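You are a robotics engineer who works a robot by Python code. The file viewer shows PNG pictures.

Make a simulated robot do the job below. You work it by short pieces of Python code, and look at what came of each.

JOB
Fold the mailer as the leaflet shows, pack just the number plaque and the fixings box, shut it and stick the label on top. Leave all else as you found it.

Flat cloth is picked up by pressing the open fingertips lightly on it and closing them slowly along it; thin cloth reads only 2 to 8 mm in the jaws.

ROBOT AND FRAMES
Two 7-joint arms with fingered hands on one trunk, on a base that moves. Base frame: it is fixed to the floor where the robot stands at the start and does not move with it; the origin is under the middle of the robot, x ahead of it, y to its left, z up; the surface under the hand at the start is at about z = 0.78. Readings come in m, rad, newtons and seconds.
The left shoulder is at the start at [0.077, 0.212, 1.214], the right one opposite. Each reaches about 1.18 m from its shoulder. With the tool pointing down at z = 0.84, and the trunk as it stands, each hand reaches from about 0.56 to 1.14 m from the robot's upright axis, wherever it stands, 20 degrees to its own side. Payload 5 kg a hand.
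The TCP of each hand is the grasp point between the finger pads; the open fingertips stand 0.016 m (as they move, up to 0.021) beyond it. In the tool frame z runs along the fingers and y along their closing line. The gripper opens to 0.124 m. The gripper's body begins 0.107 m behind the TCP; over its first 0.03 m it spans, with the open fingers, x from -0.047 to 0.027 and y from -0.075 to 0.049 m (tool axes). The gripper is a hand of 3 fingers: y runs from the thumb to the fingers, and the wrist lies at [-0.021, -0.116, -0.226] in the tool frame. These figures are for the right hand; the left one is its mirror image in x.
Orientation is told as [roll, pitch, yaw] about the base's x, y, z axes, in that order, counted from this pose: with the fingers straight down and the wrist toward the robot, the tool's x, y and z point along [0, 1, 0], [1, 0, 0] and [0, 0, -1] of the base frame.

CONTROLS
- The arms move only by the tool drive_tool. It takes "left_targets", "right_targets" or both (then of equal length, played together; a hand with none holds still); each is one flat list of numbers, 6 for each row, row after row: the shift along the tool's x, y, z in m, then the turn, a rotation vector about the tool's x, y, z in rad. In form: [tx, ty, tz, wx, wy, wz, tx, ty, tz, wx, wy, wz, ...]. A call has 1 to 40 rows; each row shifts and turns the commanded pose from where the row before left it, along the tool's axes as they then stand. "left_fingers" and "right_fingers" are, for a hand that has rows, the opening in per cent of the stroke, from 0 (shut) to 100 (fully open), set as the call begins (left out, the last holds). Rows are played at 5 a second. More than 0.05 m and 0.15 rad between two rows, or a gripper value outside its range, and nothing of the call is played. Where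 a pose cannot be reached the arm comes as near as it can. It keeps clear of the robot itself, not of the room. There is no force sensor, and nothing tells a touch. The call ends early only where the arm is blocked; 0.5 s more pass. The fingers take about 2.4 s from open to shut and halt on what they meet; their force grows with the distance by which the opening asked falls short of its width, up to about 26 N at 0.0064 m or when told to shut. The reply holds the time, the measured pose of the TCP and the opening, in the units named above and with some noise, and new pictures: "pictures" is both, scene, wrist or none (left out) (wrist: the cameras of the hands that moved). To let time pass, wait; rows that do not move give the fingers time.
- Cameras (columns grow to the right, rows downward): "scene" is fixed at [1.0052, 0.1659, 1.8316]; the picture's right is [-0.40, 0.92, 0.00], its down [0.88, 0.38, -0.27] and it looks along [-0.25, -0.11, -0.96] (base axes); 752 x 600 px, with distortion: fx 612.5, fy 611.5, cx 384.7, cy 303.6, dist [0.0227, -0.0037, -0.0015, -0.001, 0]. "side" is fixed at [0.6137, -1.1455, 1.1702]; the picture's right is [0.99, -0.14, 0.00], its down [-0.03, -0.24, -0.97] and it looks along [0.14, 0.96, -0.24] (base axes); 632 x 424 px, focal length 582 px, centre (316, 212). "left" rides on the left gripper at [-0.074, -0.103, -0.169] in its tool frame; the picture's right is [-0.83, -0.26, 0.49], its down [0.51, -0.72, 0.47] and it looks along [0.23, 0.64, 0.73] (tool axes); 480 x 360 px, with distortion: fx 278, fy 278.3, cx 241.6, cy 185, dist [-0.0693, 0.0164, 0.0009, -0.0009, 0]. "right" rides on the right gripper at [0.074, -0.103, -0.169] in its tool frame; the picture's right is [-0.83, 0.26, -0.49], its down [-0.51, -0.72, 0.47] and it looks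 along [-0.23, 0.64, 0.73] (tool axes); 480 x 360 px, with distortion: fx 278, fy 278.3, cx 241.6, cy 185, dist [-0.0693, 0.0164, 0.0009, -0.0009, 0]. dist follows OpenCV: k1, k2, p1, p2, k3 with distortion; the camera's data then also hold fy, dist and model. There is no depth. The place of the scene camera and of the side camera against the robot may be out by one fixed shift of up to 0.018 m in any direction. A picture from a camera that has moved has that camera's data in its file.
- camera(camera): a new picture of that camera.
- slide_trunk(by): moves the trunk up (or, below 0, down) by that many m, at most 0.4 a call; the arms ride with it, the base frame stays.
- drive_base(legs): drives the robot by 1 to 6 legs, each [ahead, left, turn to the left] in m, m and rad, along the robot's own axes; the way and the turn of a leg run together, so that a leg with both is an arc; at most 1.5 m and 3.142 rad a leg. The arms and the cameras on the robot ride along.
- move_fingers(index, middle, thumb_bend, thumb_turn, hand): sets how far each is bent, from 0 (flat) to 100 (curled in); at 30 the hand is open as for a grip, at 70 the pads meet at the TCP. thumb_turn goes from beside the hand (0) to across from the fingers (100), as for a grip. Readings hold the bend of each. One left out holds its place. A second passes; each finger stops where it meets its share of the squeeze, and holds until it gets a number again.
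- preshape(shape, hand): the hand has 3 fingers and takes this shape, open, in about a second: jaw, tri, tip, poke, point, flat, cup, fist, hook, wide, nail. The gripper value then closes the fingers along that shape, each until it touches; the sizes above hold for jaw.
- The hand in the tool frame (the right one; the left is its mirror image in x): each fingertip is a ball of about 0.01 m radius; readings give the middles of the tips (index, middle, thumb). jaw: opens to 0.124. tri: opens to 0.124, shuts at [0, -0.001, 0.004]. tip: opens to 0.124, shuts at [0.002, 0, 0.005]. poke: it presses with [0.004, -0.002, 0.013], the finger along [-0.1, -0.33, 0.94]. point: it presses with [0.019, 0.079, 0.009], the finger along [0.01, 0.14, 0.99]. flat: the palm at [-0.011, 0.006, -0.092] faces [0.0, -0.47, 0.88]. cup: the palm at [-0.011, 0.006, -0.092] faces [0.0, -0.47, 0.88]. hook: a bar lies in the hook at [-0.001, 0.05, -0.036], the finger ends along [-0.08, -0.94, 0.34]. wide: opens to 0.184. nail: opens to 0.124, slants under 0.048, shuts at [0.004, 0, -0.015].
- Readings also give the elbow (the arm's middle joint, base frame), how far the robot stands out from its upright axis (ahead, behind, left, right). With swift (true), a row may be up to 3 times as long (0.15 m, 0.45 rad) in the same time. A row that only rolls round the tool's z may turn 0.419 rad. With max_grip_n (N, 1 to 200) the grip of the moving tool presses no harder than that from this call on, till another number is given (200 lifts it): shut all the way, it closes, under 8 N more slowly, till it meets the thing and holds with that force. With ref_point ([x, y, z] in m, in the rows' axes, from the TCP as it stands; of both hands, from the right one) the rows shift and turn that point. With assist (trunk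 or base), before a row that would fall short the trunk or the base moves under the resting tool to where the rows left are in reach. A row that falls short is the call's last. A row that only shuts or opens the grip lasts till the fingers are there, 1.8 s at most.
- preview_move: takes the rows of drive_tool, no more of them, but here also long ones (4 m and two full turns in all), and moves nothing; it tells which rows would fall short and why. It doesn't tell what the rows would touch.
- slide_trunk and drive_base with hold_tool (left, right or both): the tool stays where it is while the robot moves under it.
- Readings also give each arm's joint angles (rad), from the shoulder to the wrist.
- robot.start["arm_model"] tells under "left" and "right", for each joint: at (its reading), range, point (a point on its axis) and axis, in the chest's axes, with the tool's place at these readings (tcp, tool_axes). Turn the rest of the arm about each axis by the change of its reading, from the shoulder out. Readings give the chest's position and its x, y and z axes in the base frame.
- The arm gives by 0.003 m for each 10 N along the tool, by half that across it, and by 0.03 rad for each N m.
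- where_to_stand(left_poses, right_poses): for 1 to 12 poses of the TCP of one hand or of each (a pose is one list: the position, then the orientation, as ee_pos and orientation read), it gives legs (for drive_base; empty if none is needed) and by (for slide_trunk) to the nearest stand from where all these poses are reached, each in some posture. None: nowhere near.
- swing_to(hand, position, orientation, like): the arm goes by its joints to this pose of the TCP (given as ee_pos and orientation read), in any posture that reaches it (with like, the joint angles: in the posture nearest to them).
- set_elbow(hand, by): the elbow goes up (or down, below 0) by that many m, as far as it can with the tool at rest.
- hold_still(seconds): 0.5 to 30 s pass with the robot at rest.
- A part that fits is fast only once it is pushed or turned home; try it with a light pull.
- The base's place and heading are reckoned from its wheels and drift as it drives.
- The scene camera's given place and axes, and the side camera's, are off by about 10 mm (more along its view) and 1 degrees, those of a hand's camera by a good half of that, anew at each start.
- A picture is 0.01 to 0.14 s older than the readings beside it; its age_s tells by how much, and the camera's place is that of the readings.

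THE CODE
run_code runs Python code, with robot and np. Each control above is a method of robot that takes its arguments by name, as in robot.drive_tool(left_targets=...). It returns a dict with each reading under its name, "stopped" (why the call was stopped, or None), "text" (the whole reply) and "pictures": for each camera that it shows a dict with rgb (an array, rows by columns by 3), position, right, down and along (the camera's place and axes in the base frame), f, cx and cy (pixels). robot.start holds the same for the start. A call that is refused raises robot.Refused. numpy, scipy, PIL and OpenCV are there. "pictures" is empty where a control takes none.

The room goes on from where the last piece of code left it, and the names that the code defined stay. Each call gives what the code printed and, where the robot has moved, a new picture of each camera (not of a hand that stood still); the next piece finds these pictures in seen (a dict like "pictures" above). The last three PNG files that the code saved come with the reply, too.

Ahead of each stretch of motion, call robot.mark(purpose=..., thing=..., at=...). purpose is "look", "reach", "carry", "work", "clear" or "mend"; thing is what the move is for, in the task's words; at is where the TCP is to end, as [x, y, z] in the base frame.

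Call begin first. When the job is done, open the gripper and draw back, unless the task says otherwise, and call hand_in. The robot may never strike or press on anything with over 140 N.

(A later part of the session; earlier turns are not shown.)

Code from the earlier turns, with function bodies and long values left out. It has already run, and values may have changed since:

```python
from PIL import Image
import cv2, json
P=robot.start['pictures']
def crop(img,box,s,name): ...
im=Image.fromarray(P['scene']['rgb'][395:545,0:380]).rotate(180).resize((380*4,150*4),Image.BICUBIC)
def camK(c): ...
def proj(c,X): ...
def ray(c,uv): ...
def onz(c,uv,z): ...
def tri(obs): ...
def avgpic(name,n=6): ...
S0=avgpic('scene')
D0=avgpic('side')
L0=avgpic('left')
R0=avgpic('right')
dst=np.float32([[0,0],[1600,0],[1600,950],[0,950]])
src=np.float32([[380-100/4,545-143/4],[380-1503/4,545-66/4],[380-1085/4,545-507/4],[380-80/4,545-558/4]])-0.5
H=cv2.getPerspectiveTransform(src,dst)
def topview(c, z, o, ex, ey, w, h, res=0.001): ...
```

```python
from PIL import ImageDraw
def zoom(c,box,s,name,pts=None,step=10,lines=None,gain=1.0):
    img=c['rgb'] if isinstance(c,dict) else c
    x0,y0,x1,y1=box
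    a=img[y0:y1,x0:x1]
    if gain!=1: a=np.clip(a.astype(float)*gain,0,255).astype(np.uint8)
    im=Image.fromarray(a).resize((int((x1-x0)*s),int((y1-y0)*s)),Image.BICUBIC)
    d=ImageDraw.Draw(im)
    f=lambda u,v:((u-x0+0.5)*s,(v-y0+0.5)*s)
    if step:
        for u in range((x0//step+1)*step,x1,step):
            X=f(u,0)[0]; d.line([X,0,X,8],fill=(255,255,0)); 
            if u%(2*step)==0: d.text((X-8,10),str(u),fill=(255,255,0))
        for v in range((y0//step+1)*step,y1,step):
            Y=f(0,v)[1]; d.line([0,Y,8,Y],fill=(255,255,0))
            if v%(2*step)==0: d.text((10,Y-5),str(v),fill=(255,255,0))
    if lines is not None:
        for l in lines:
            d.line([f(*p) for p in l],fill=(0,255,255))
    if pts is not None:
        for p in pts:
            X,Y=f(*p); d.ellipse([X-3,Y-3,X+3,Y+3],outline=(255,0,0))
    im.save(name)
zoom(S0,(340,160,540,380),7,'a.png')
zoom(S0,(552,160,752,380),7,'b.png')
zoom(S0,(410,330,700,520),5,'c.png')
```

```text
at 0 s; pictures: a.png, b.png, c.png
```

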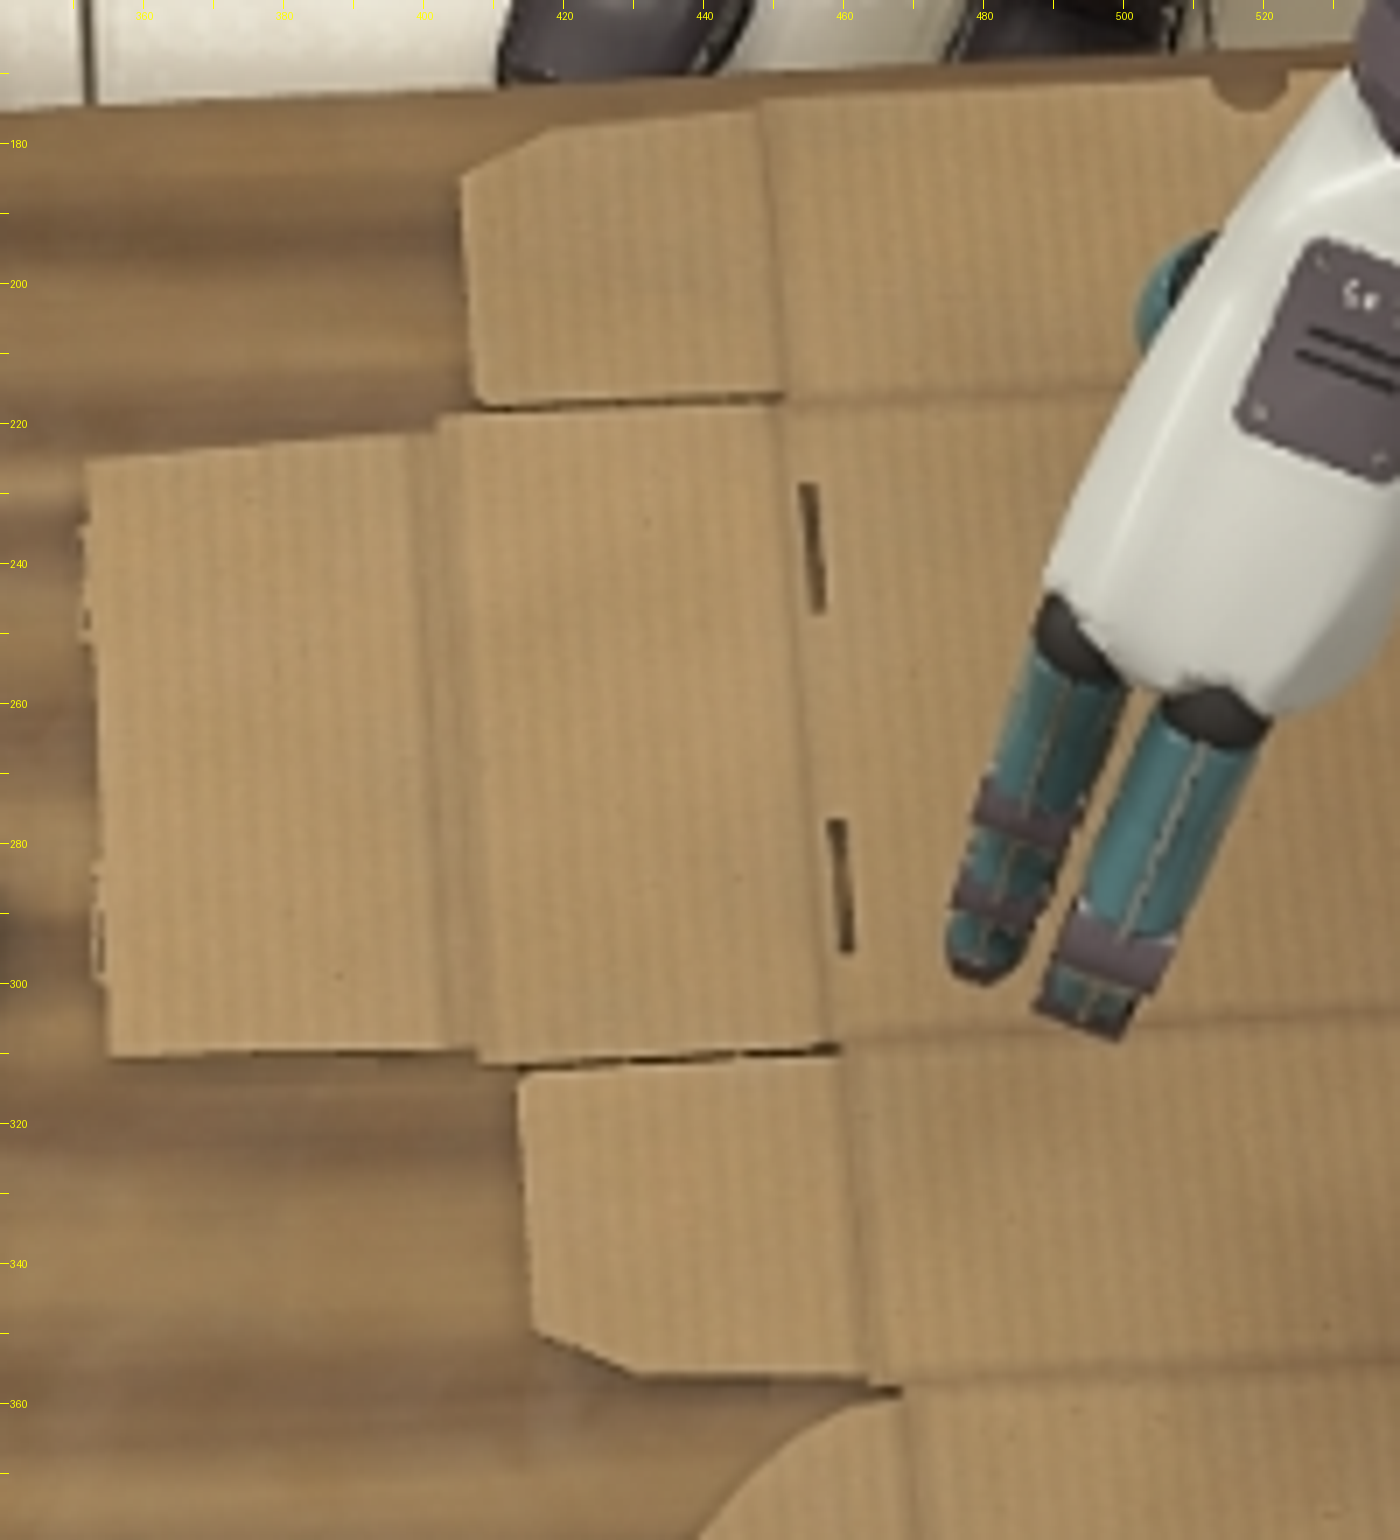

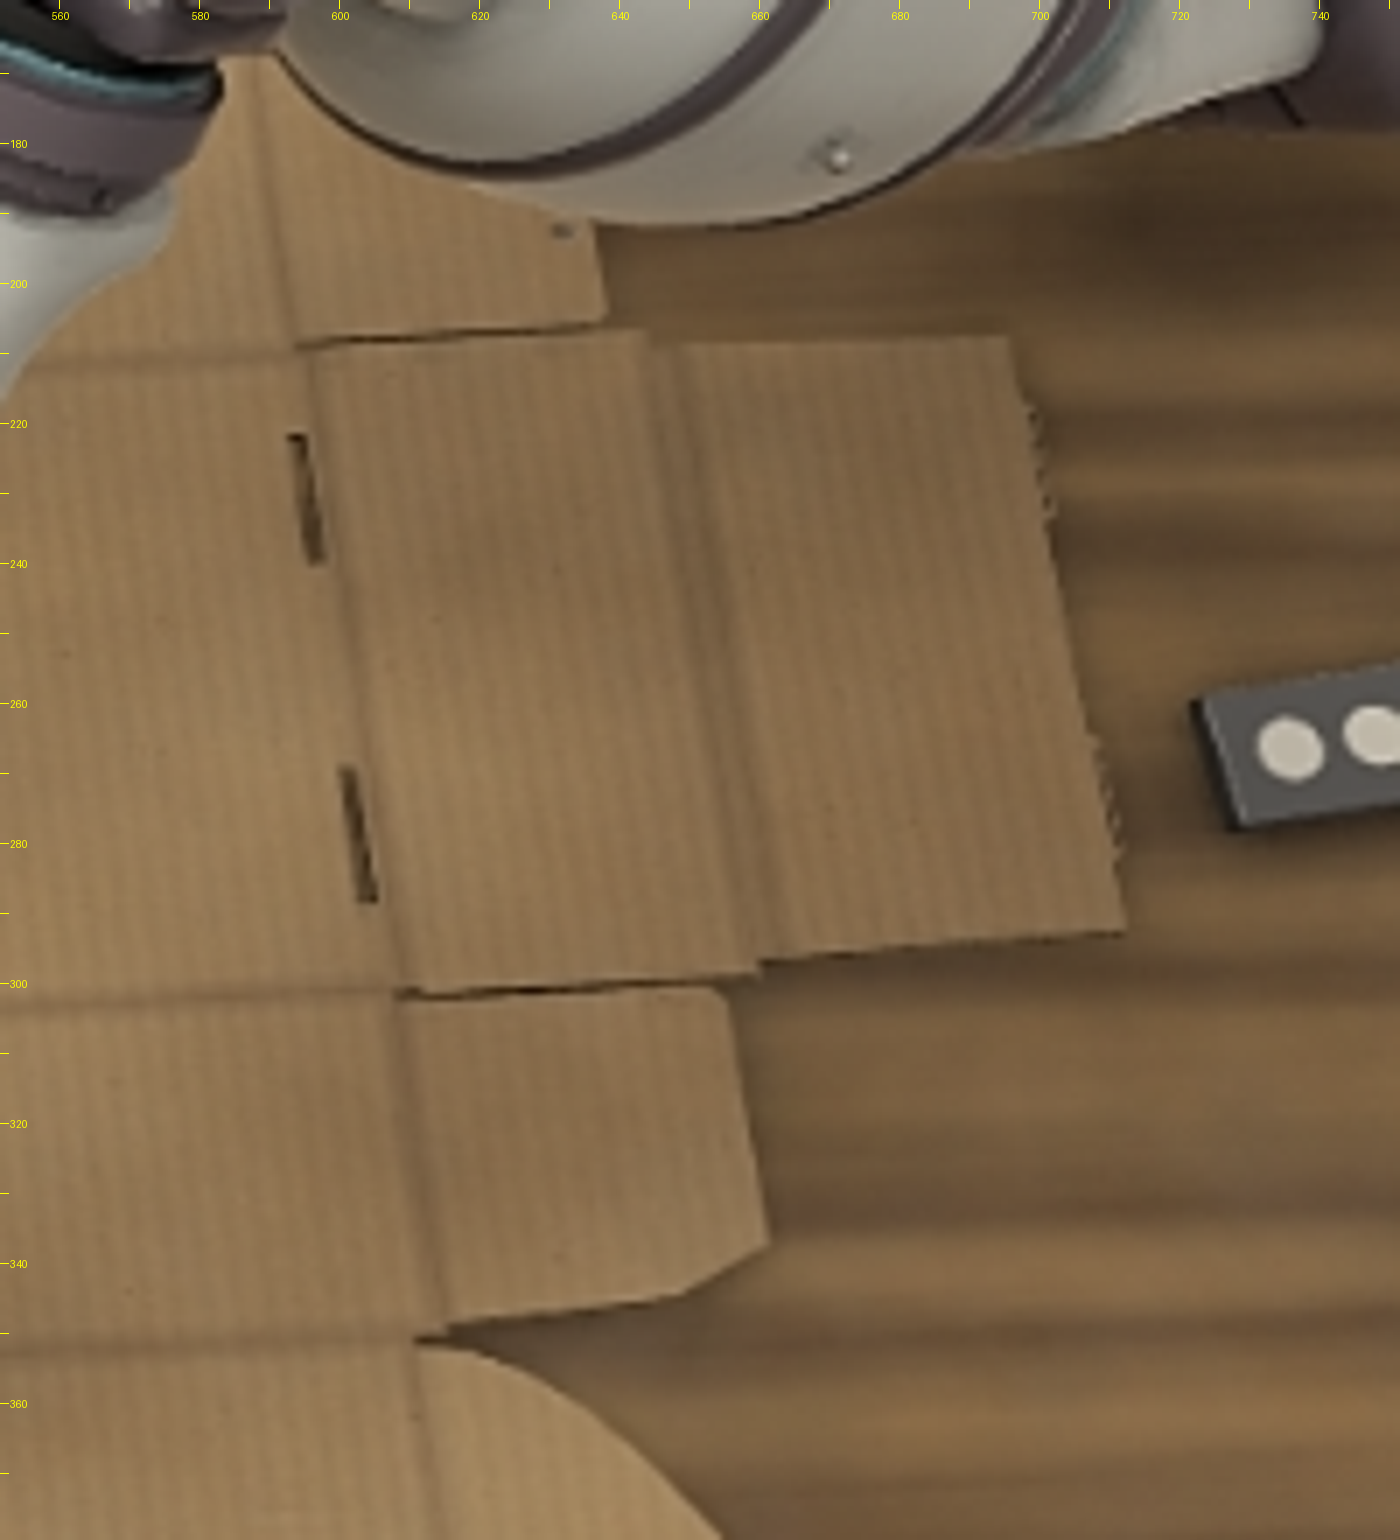

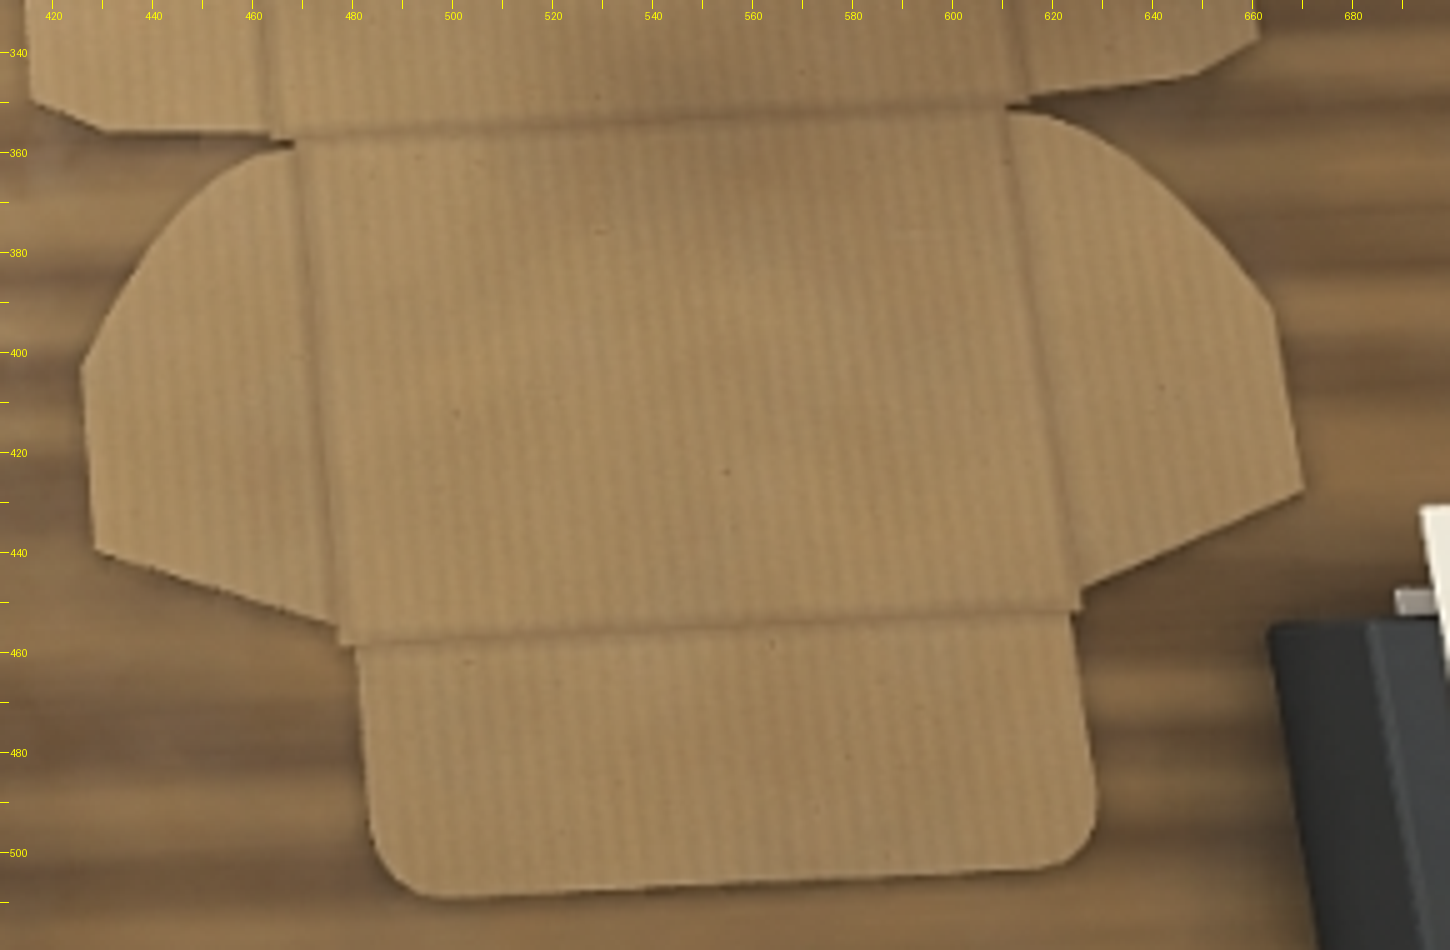

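```python
zoom(D0,(90,180,260,280),9,'a.png')
zoom(D0,(230,155,430,290),8,'b.png')
zoom(L0,(200,0,480,340),5,'c.png')
```

```text
at 0 s; pictures: a.png, b.png, c.png
```

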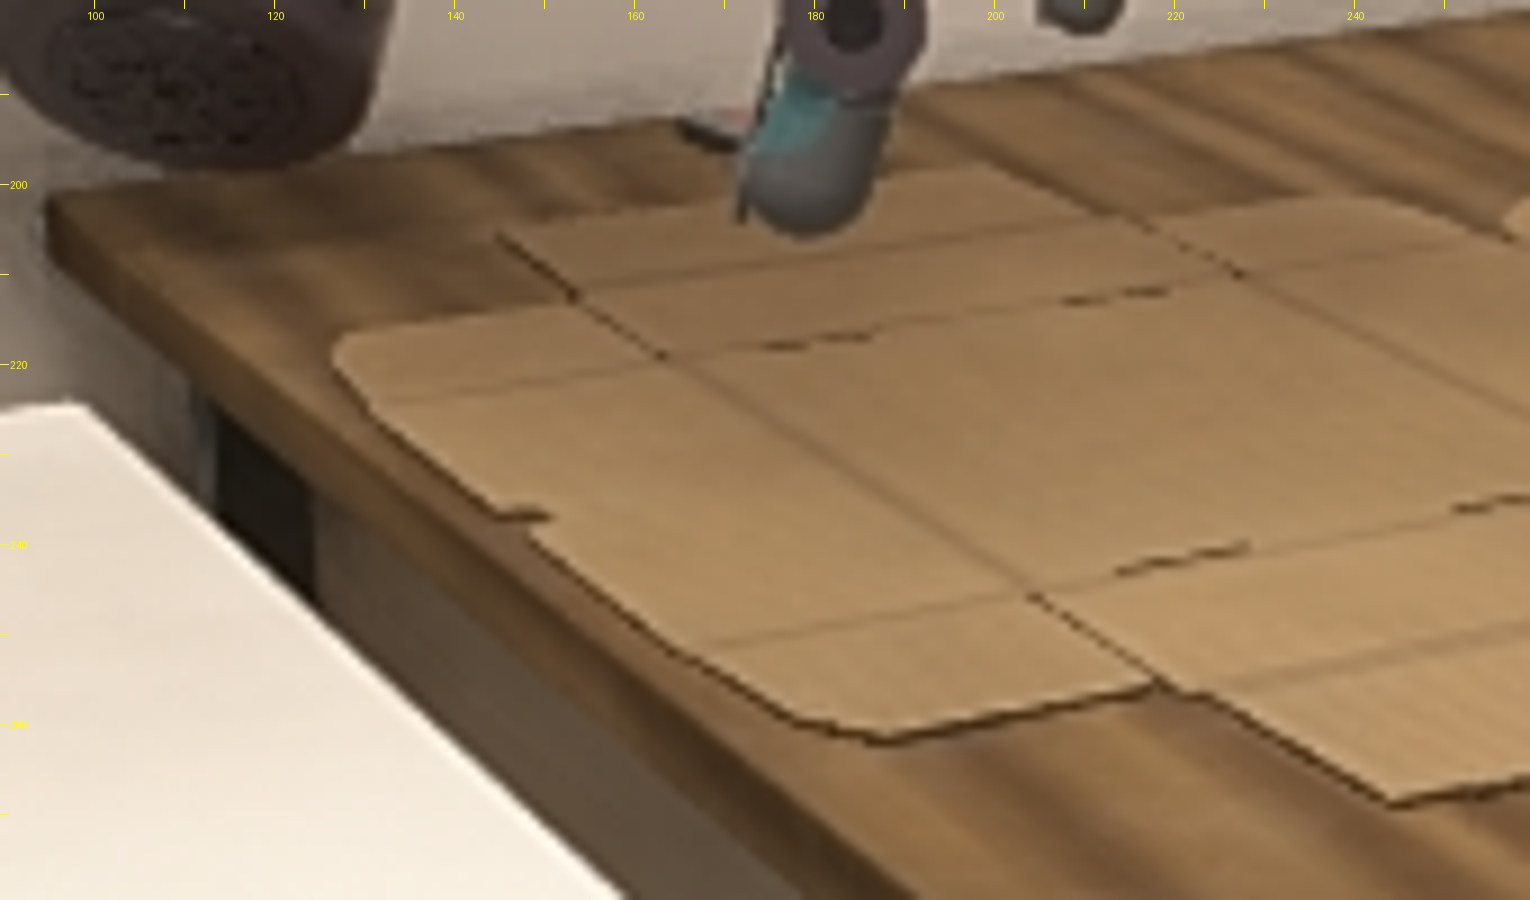

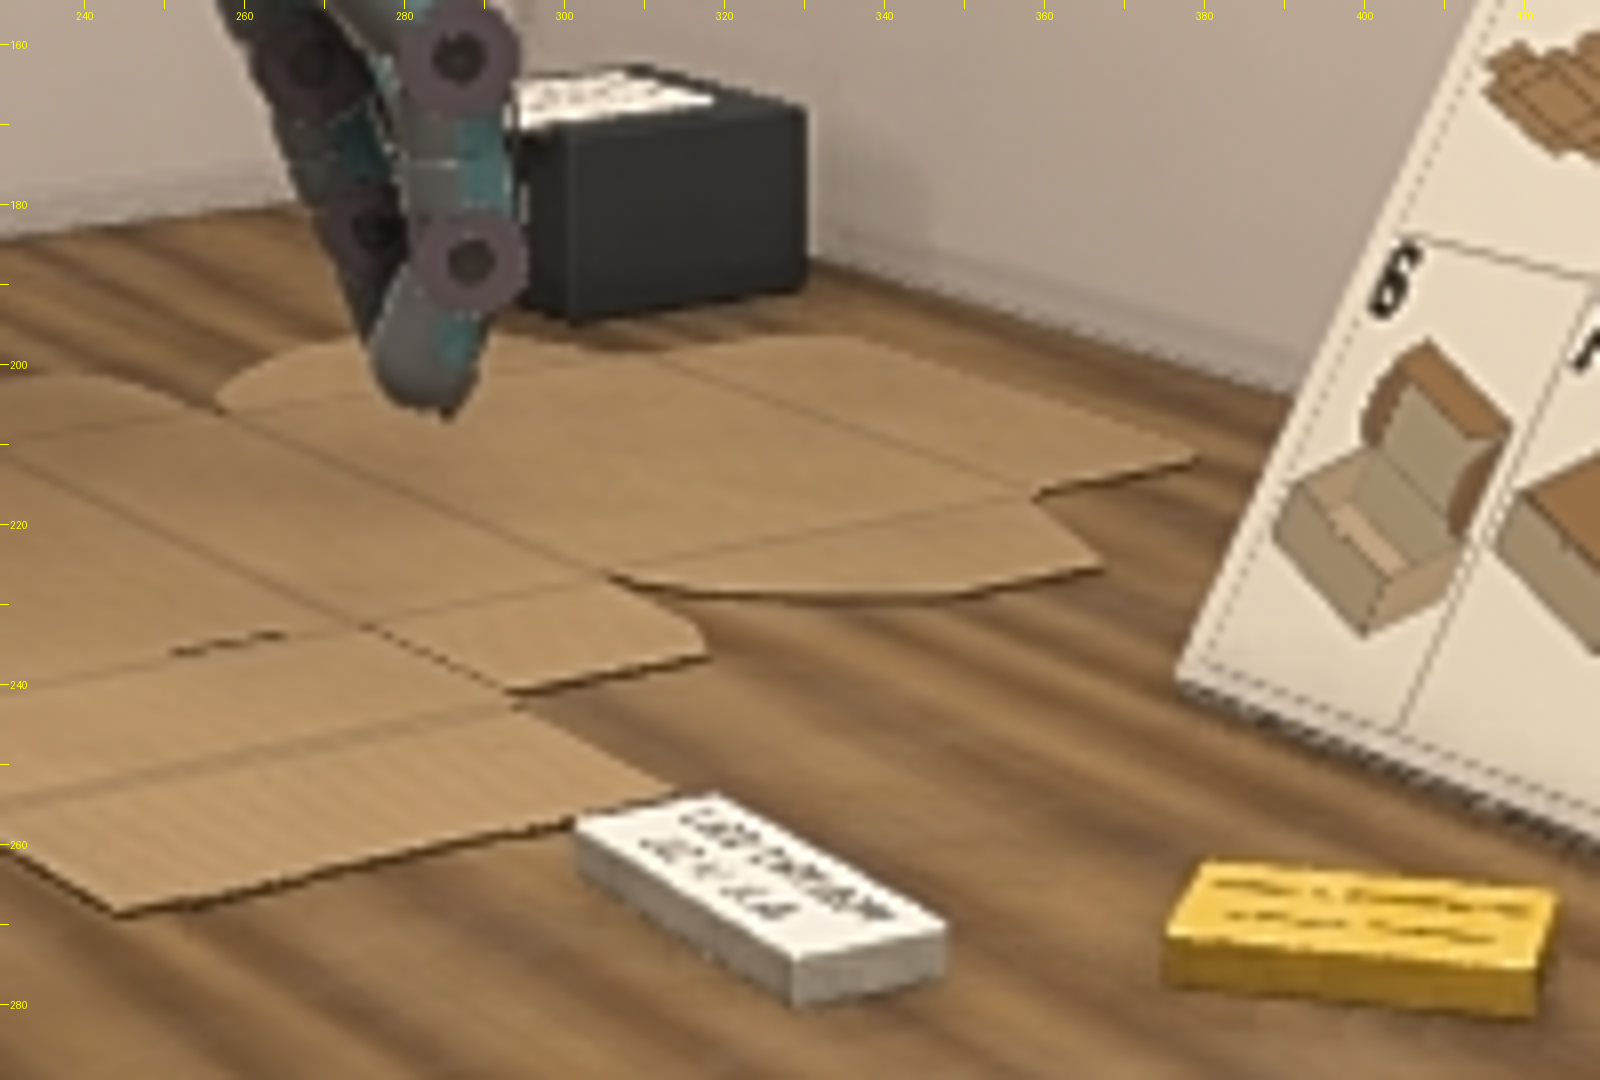

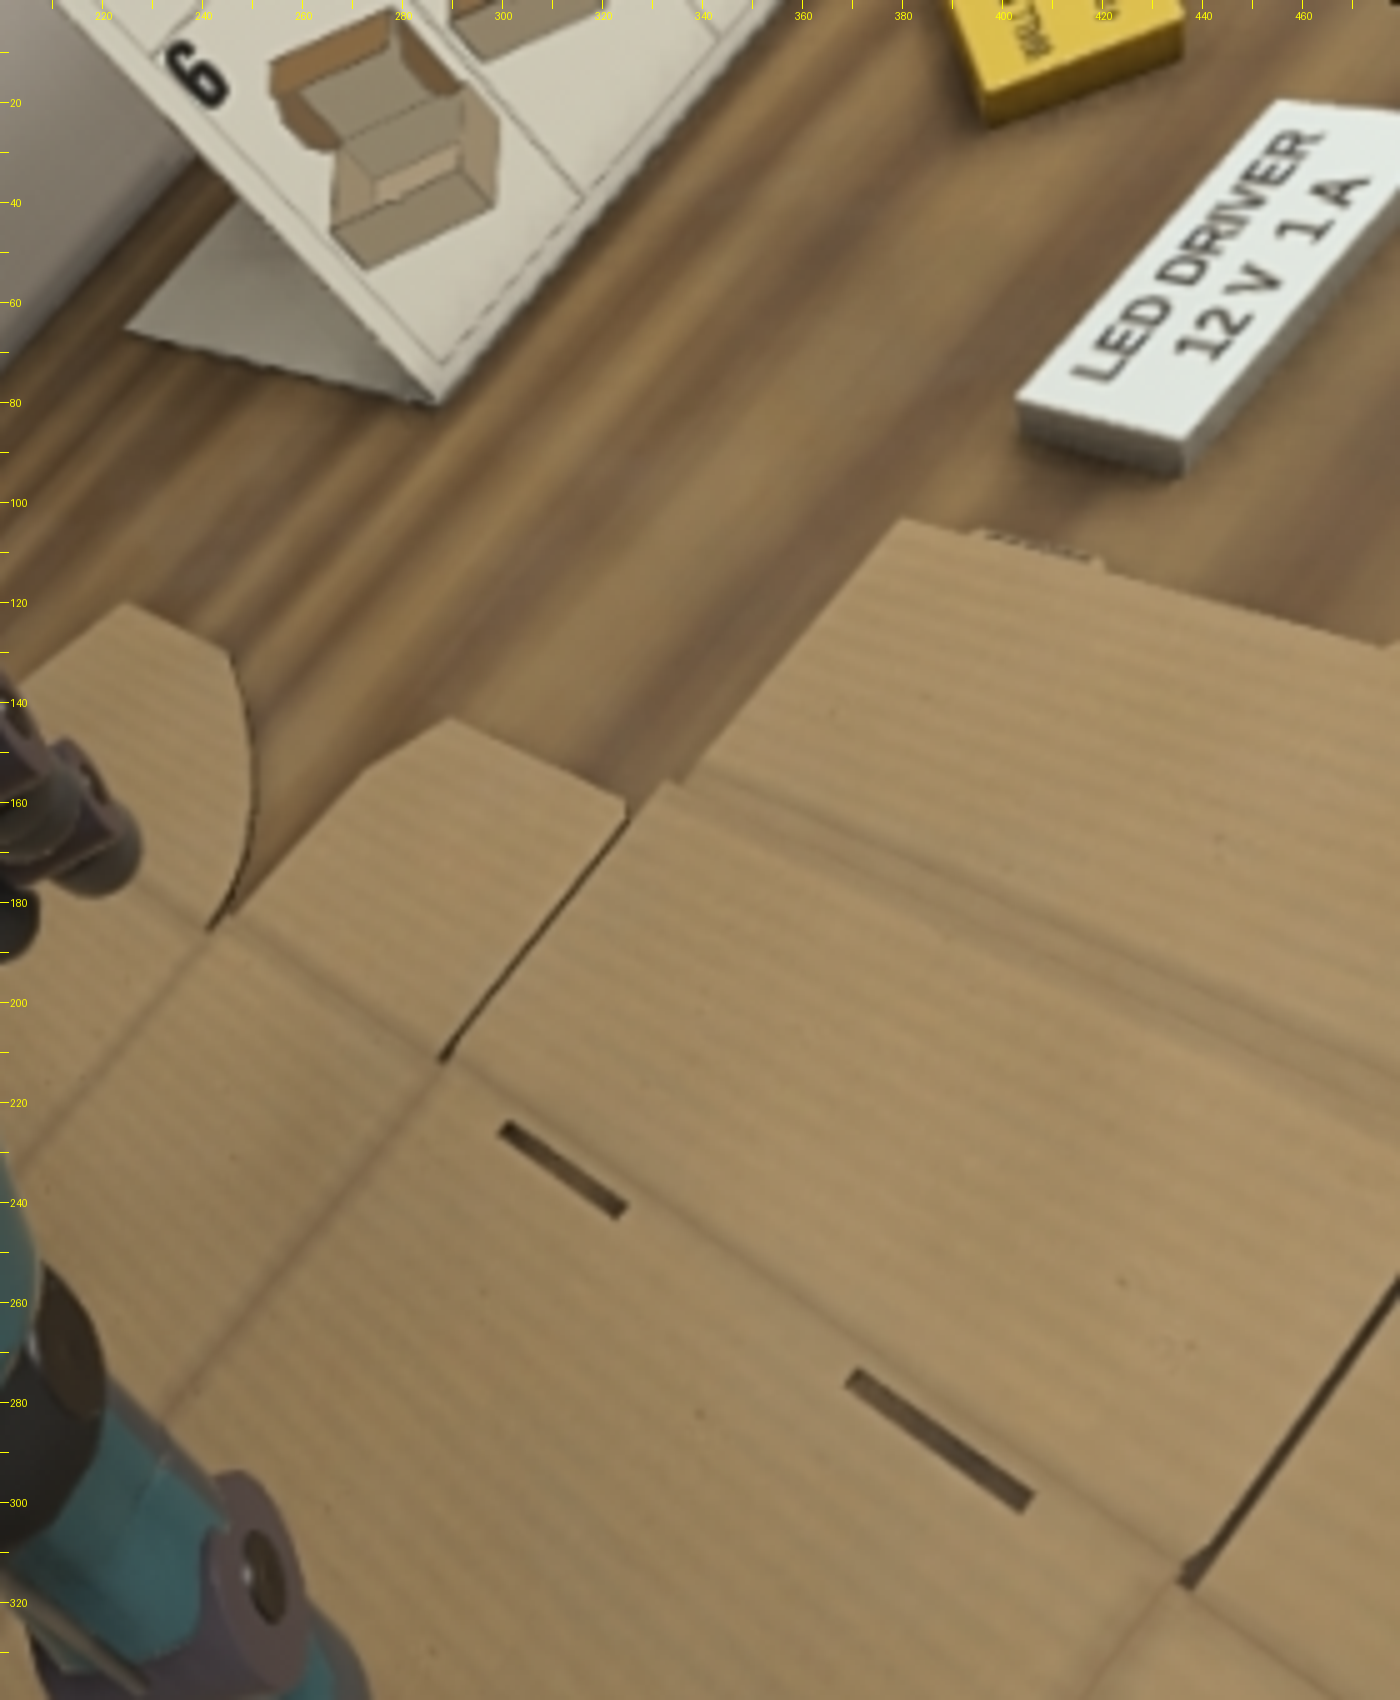

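```python
zoom(S0,(60,170,380,440),5,'a.png')
zoom(D0,(290,230,632,424),5,'b.png')
zoom(R0,(0,0,320,220),5,'c.png')
```

```text
at 0 s; pictures: a.png, b.png, c.png
```

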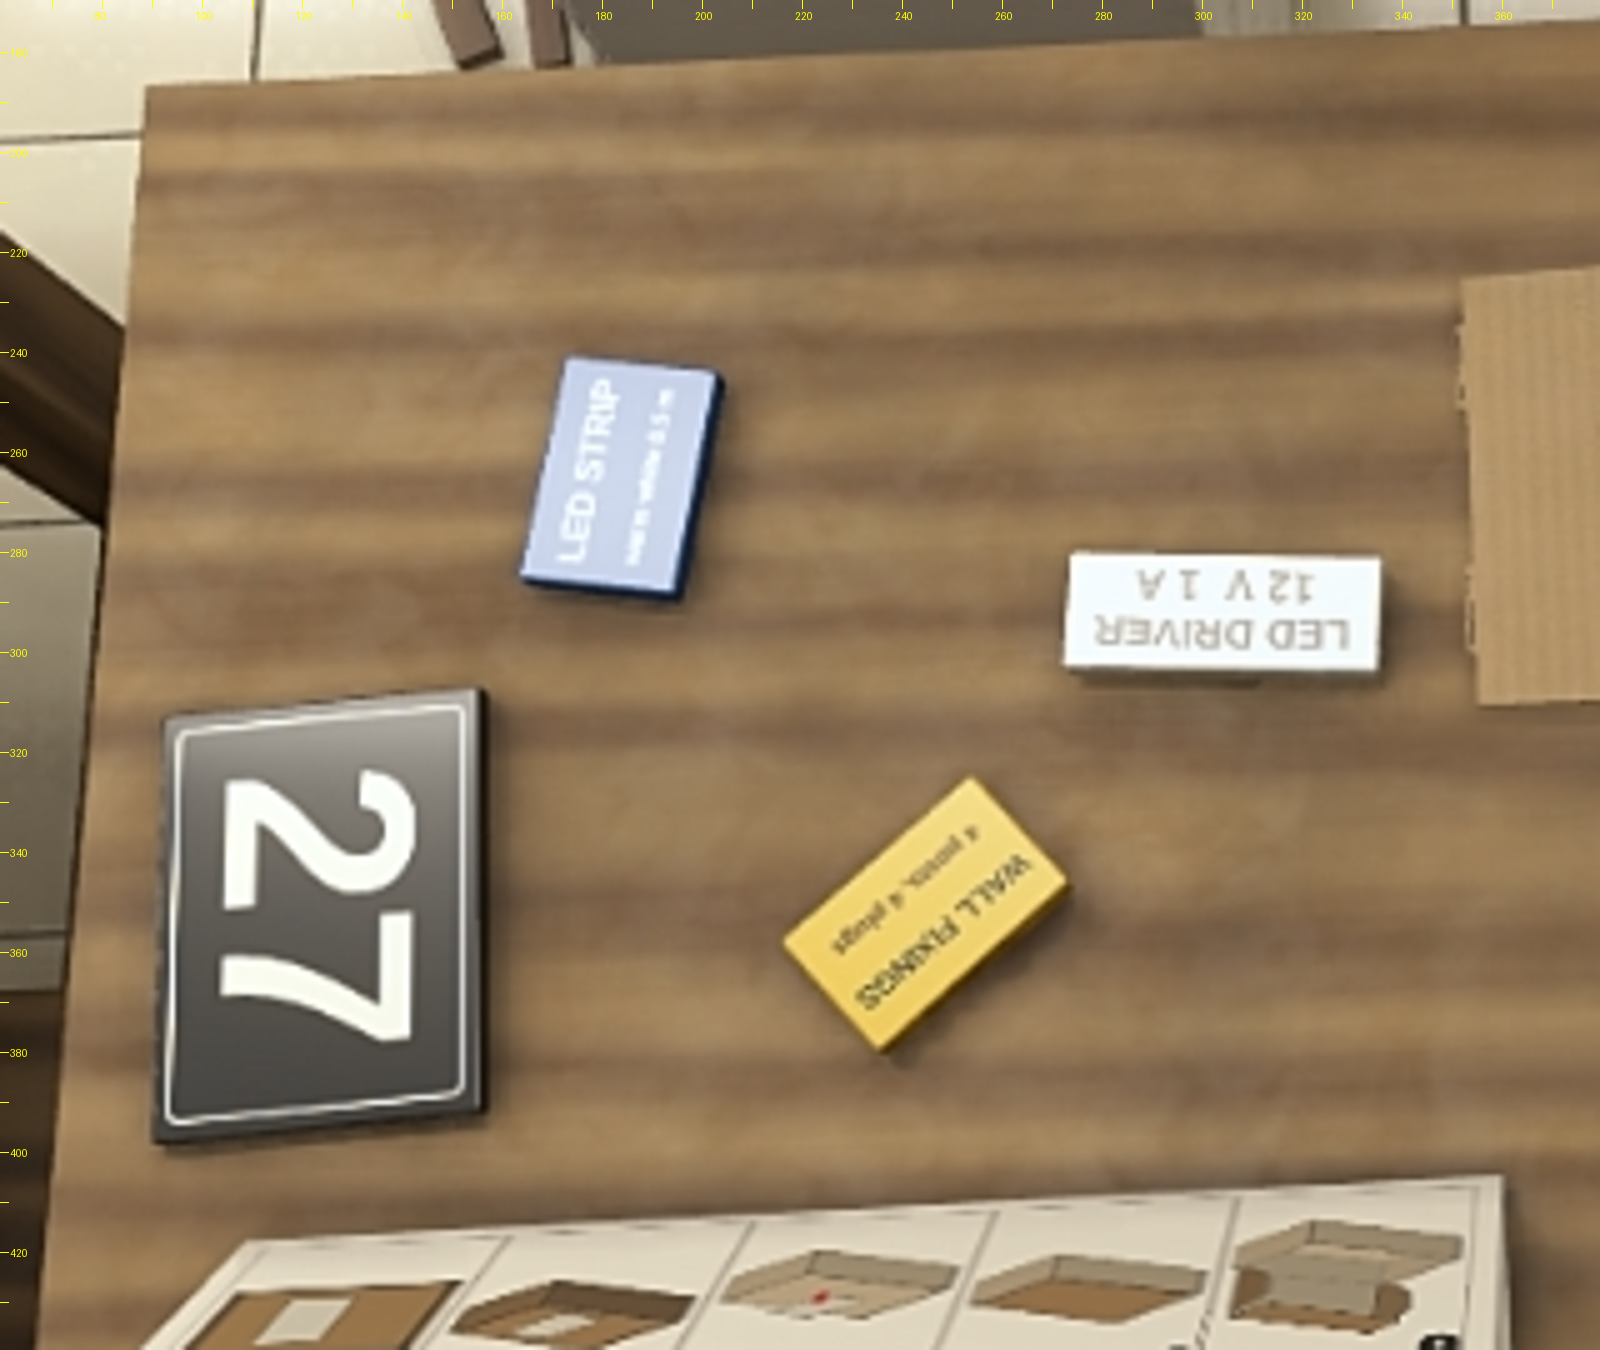

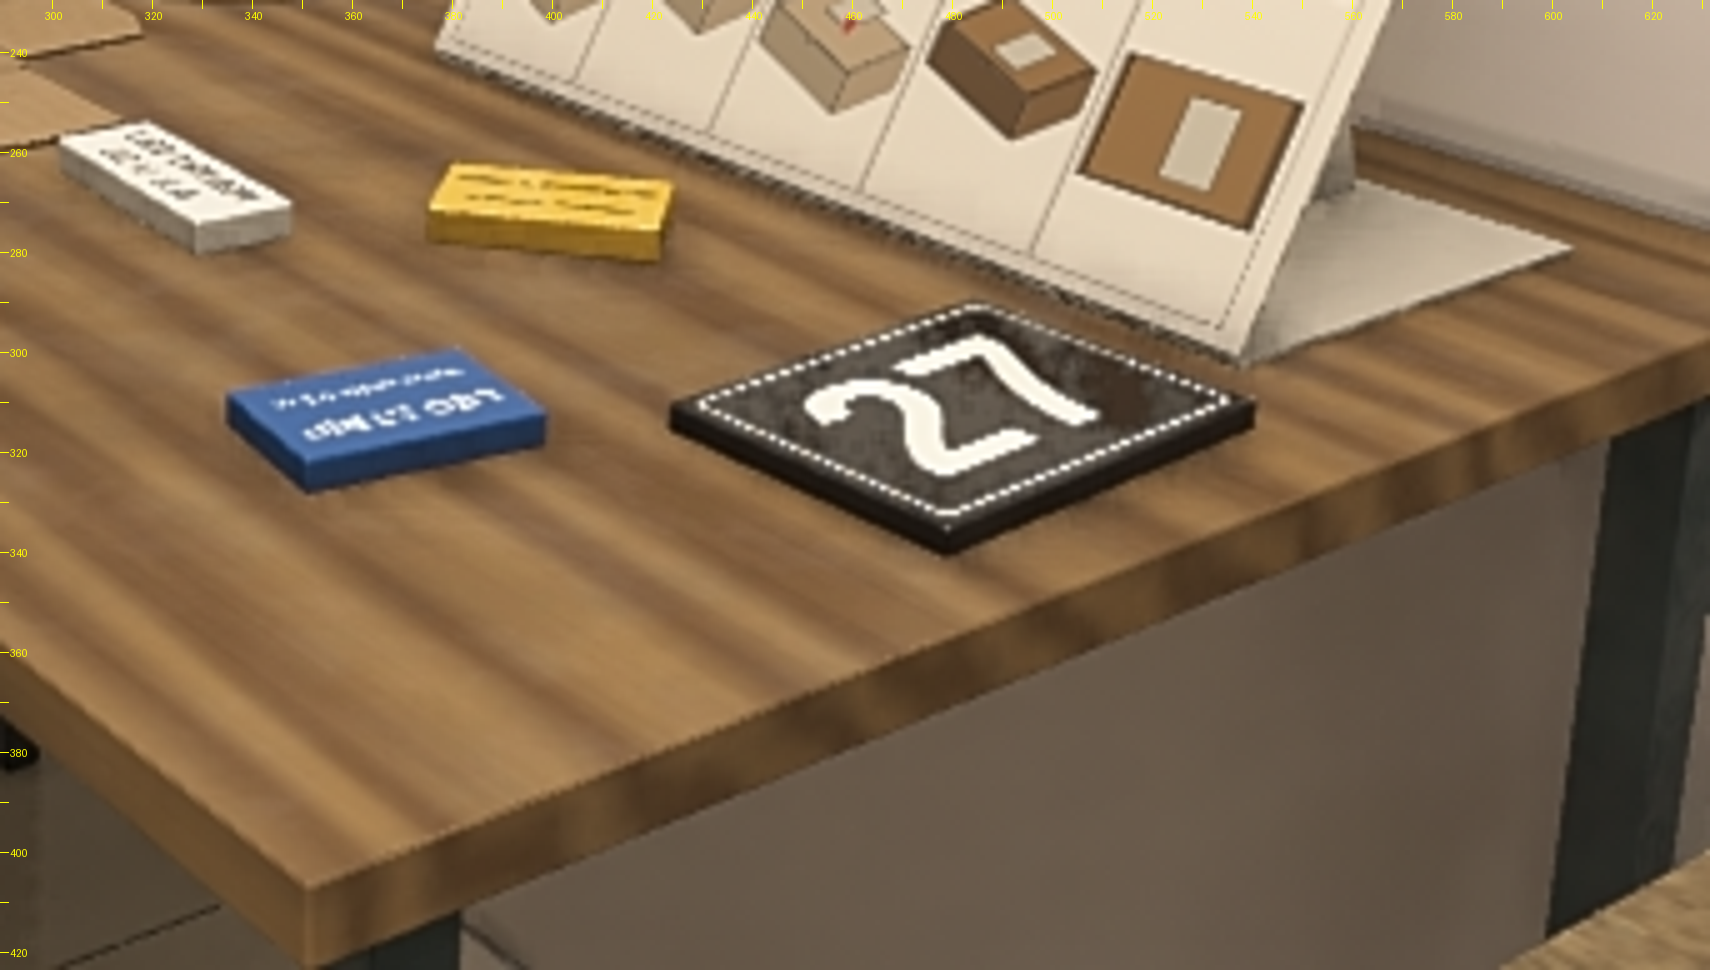

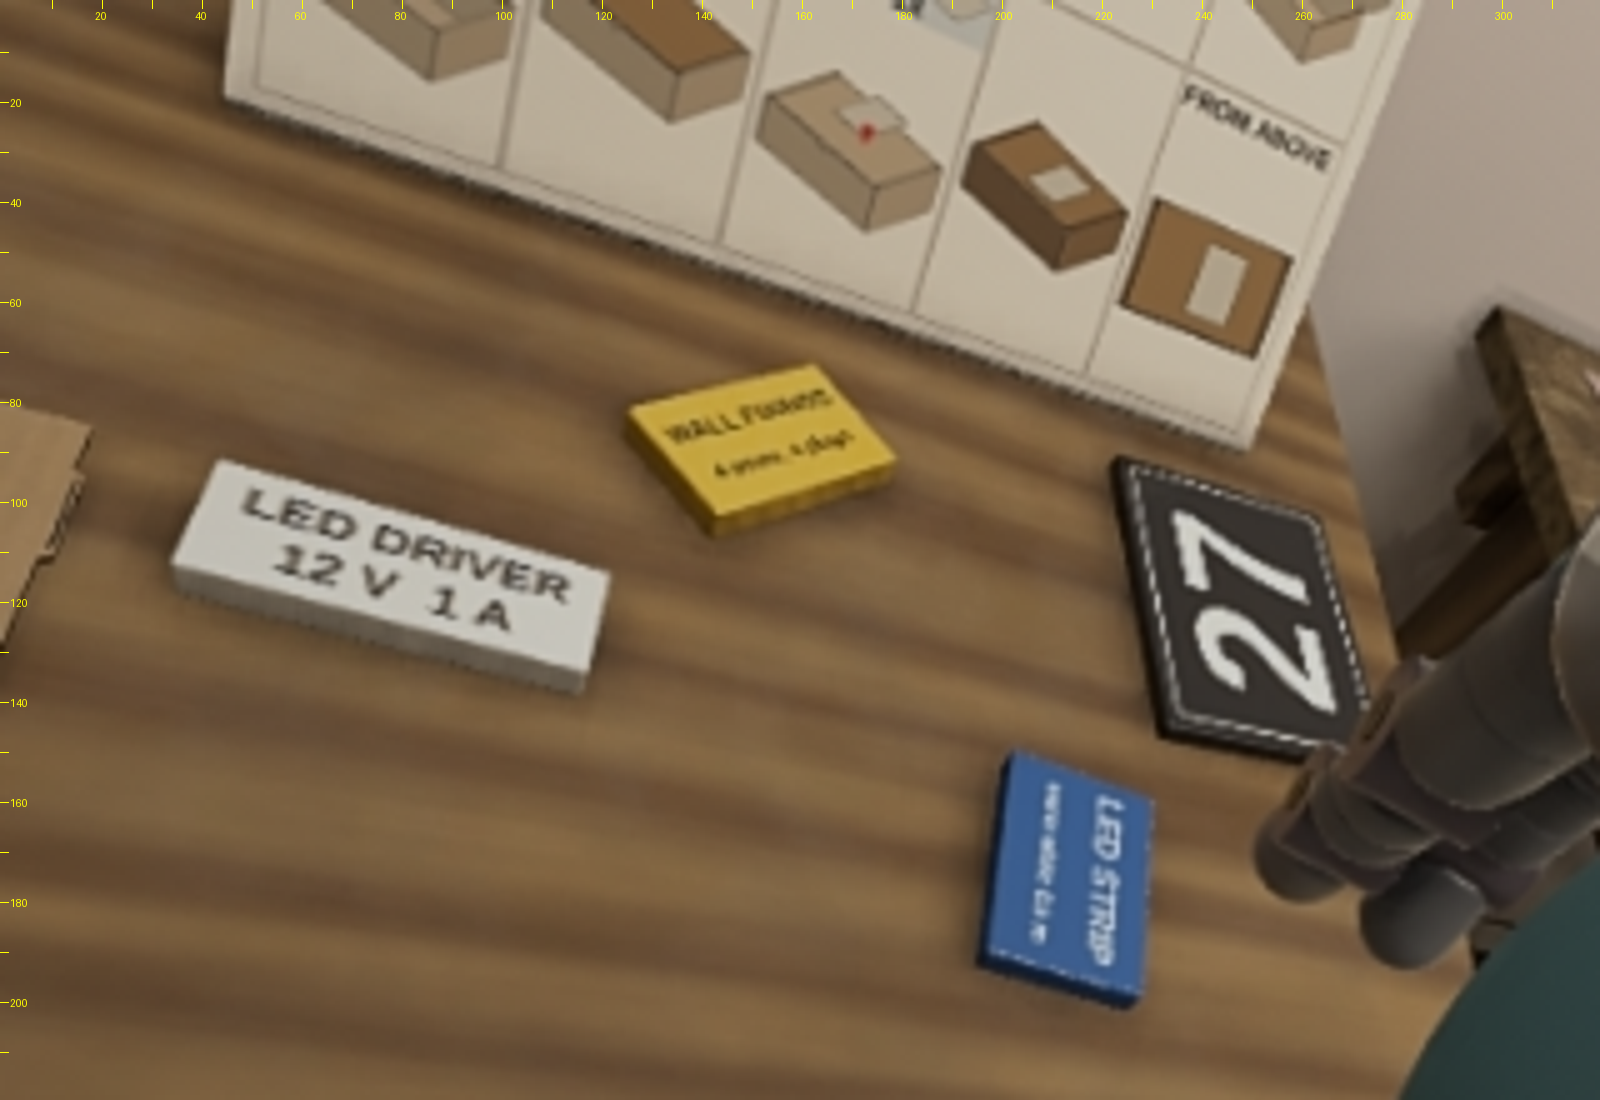

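```python
from scipy.spatial.transform import Rotation as Rot
from scipy.optimize import least_squares
RT0=np.array([[0,1,0],[1,0,0],[0,0,-1.]]).T
def ori2R(o): return Rot.from_euler('xyz',o).as_matrix()@RT0
def R2ori(R): return Rot.from_matrix(R@RT0.T).as_euler('xyz')
def pose(r,h): return np.array(r[h+'_ee_pos'],float),ori2R(r[h+'_orientation'])
def tipsW(r,h):
    p,R=pose(r,h); return p+np.array(r[h+'_fingertips'])@R.T
st=robot.start
T=np.r_[tipsW(st,'left'),tipsW(st,'right')]
print(T)
print(proj(D0,T),proj(S0,T),proj(L0,T[:3]),proj(R0,T[3:]))
zoom(D0,(150,60,320,220),9,'a.png',pts=proj(D0,T))
zoom(S0,(120,0,260,170),9,'b.png',pts=proj(S0,T))
a=np.concatenate([L0['rgb'][100:360,120:320],R0['rgb'][100:360,170:370]],1)
pl=proj(L0,T[:3])-[120,100]; pr=proj(R0,T[3:])-[170,100]+[200,0]
zoom(a,(0,0,400,260),4,'c.png',pts=np.r_[pl,pr])
```

```text
[[ 0.698       0.18389302  0.90791841]
 [ 0.6975      0.20908917  0.90596801]
 [ 0.5546      0.192696    0.9094008 ]
 [ 0.68018262 -0.32342911  0.98145821]
 [ 0.68130342 -0.348028    0.97955601]
 [ 0.53769558 -0.3323716   0.9836432 ]]
[[271.81907321 181.54746432]
 [270.90727089 180.31579511]
 [209.21155748 181.86990731]
 [282.06393424 199.2720681 ]
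 [284.34134477 204.42280328]
 [181.05929345 202.34286365]] [[473.19232367 293.14457936]
 [488.08716091 299.34108558]
 [510.57038797 217.44604519]
 [178.23925779 143.74277401]
 [164.20590611 139.22295661]
 [215.57347528  67.90584899]] [[225.725631   172.863488  ]
 [204.90065217 188.27731101]
 [267.04943908 347.48661096]] [[257.22768604 172.07529013]
 [277.76985137 185.84677136]
 [217.00327362 343.64739324]]
at 0 s; pictures: a.png, b.png, c.png
```

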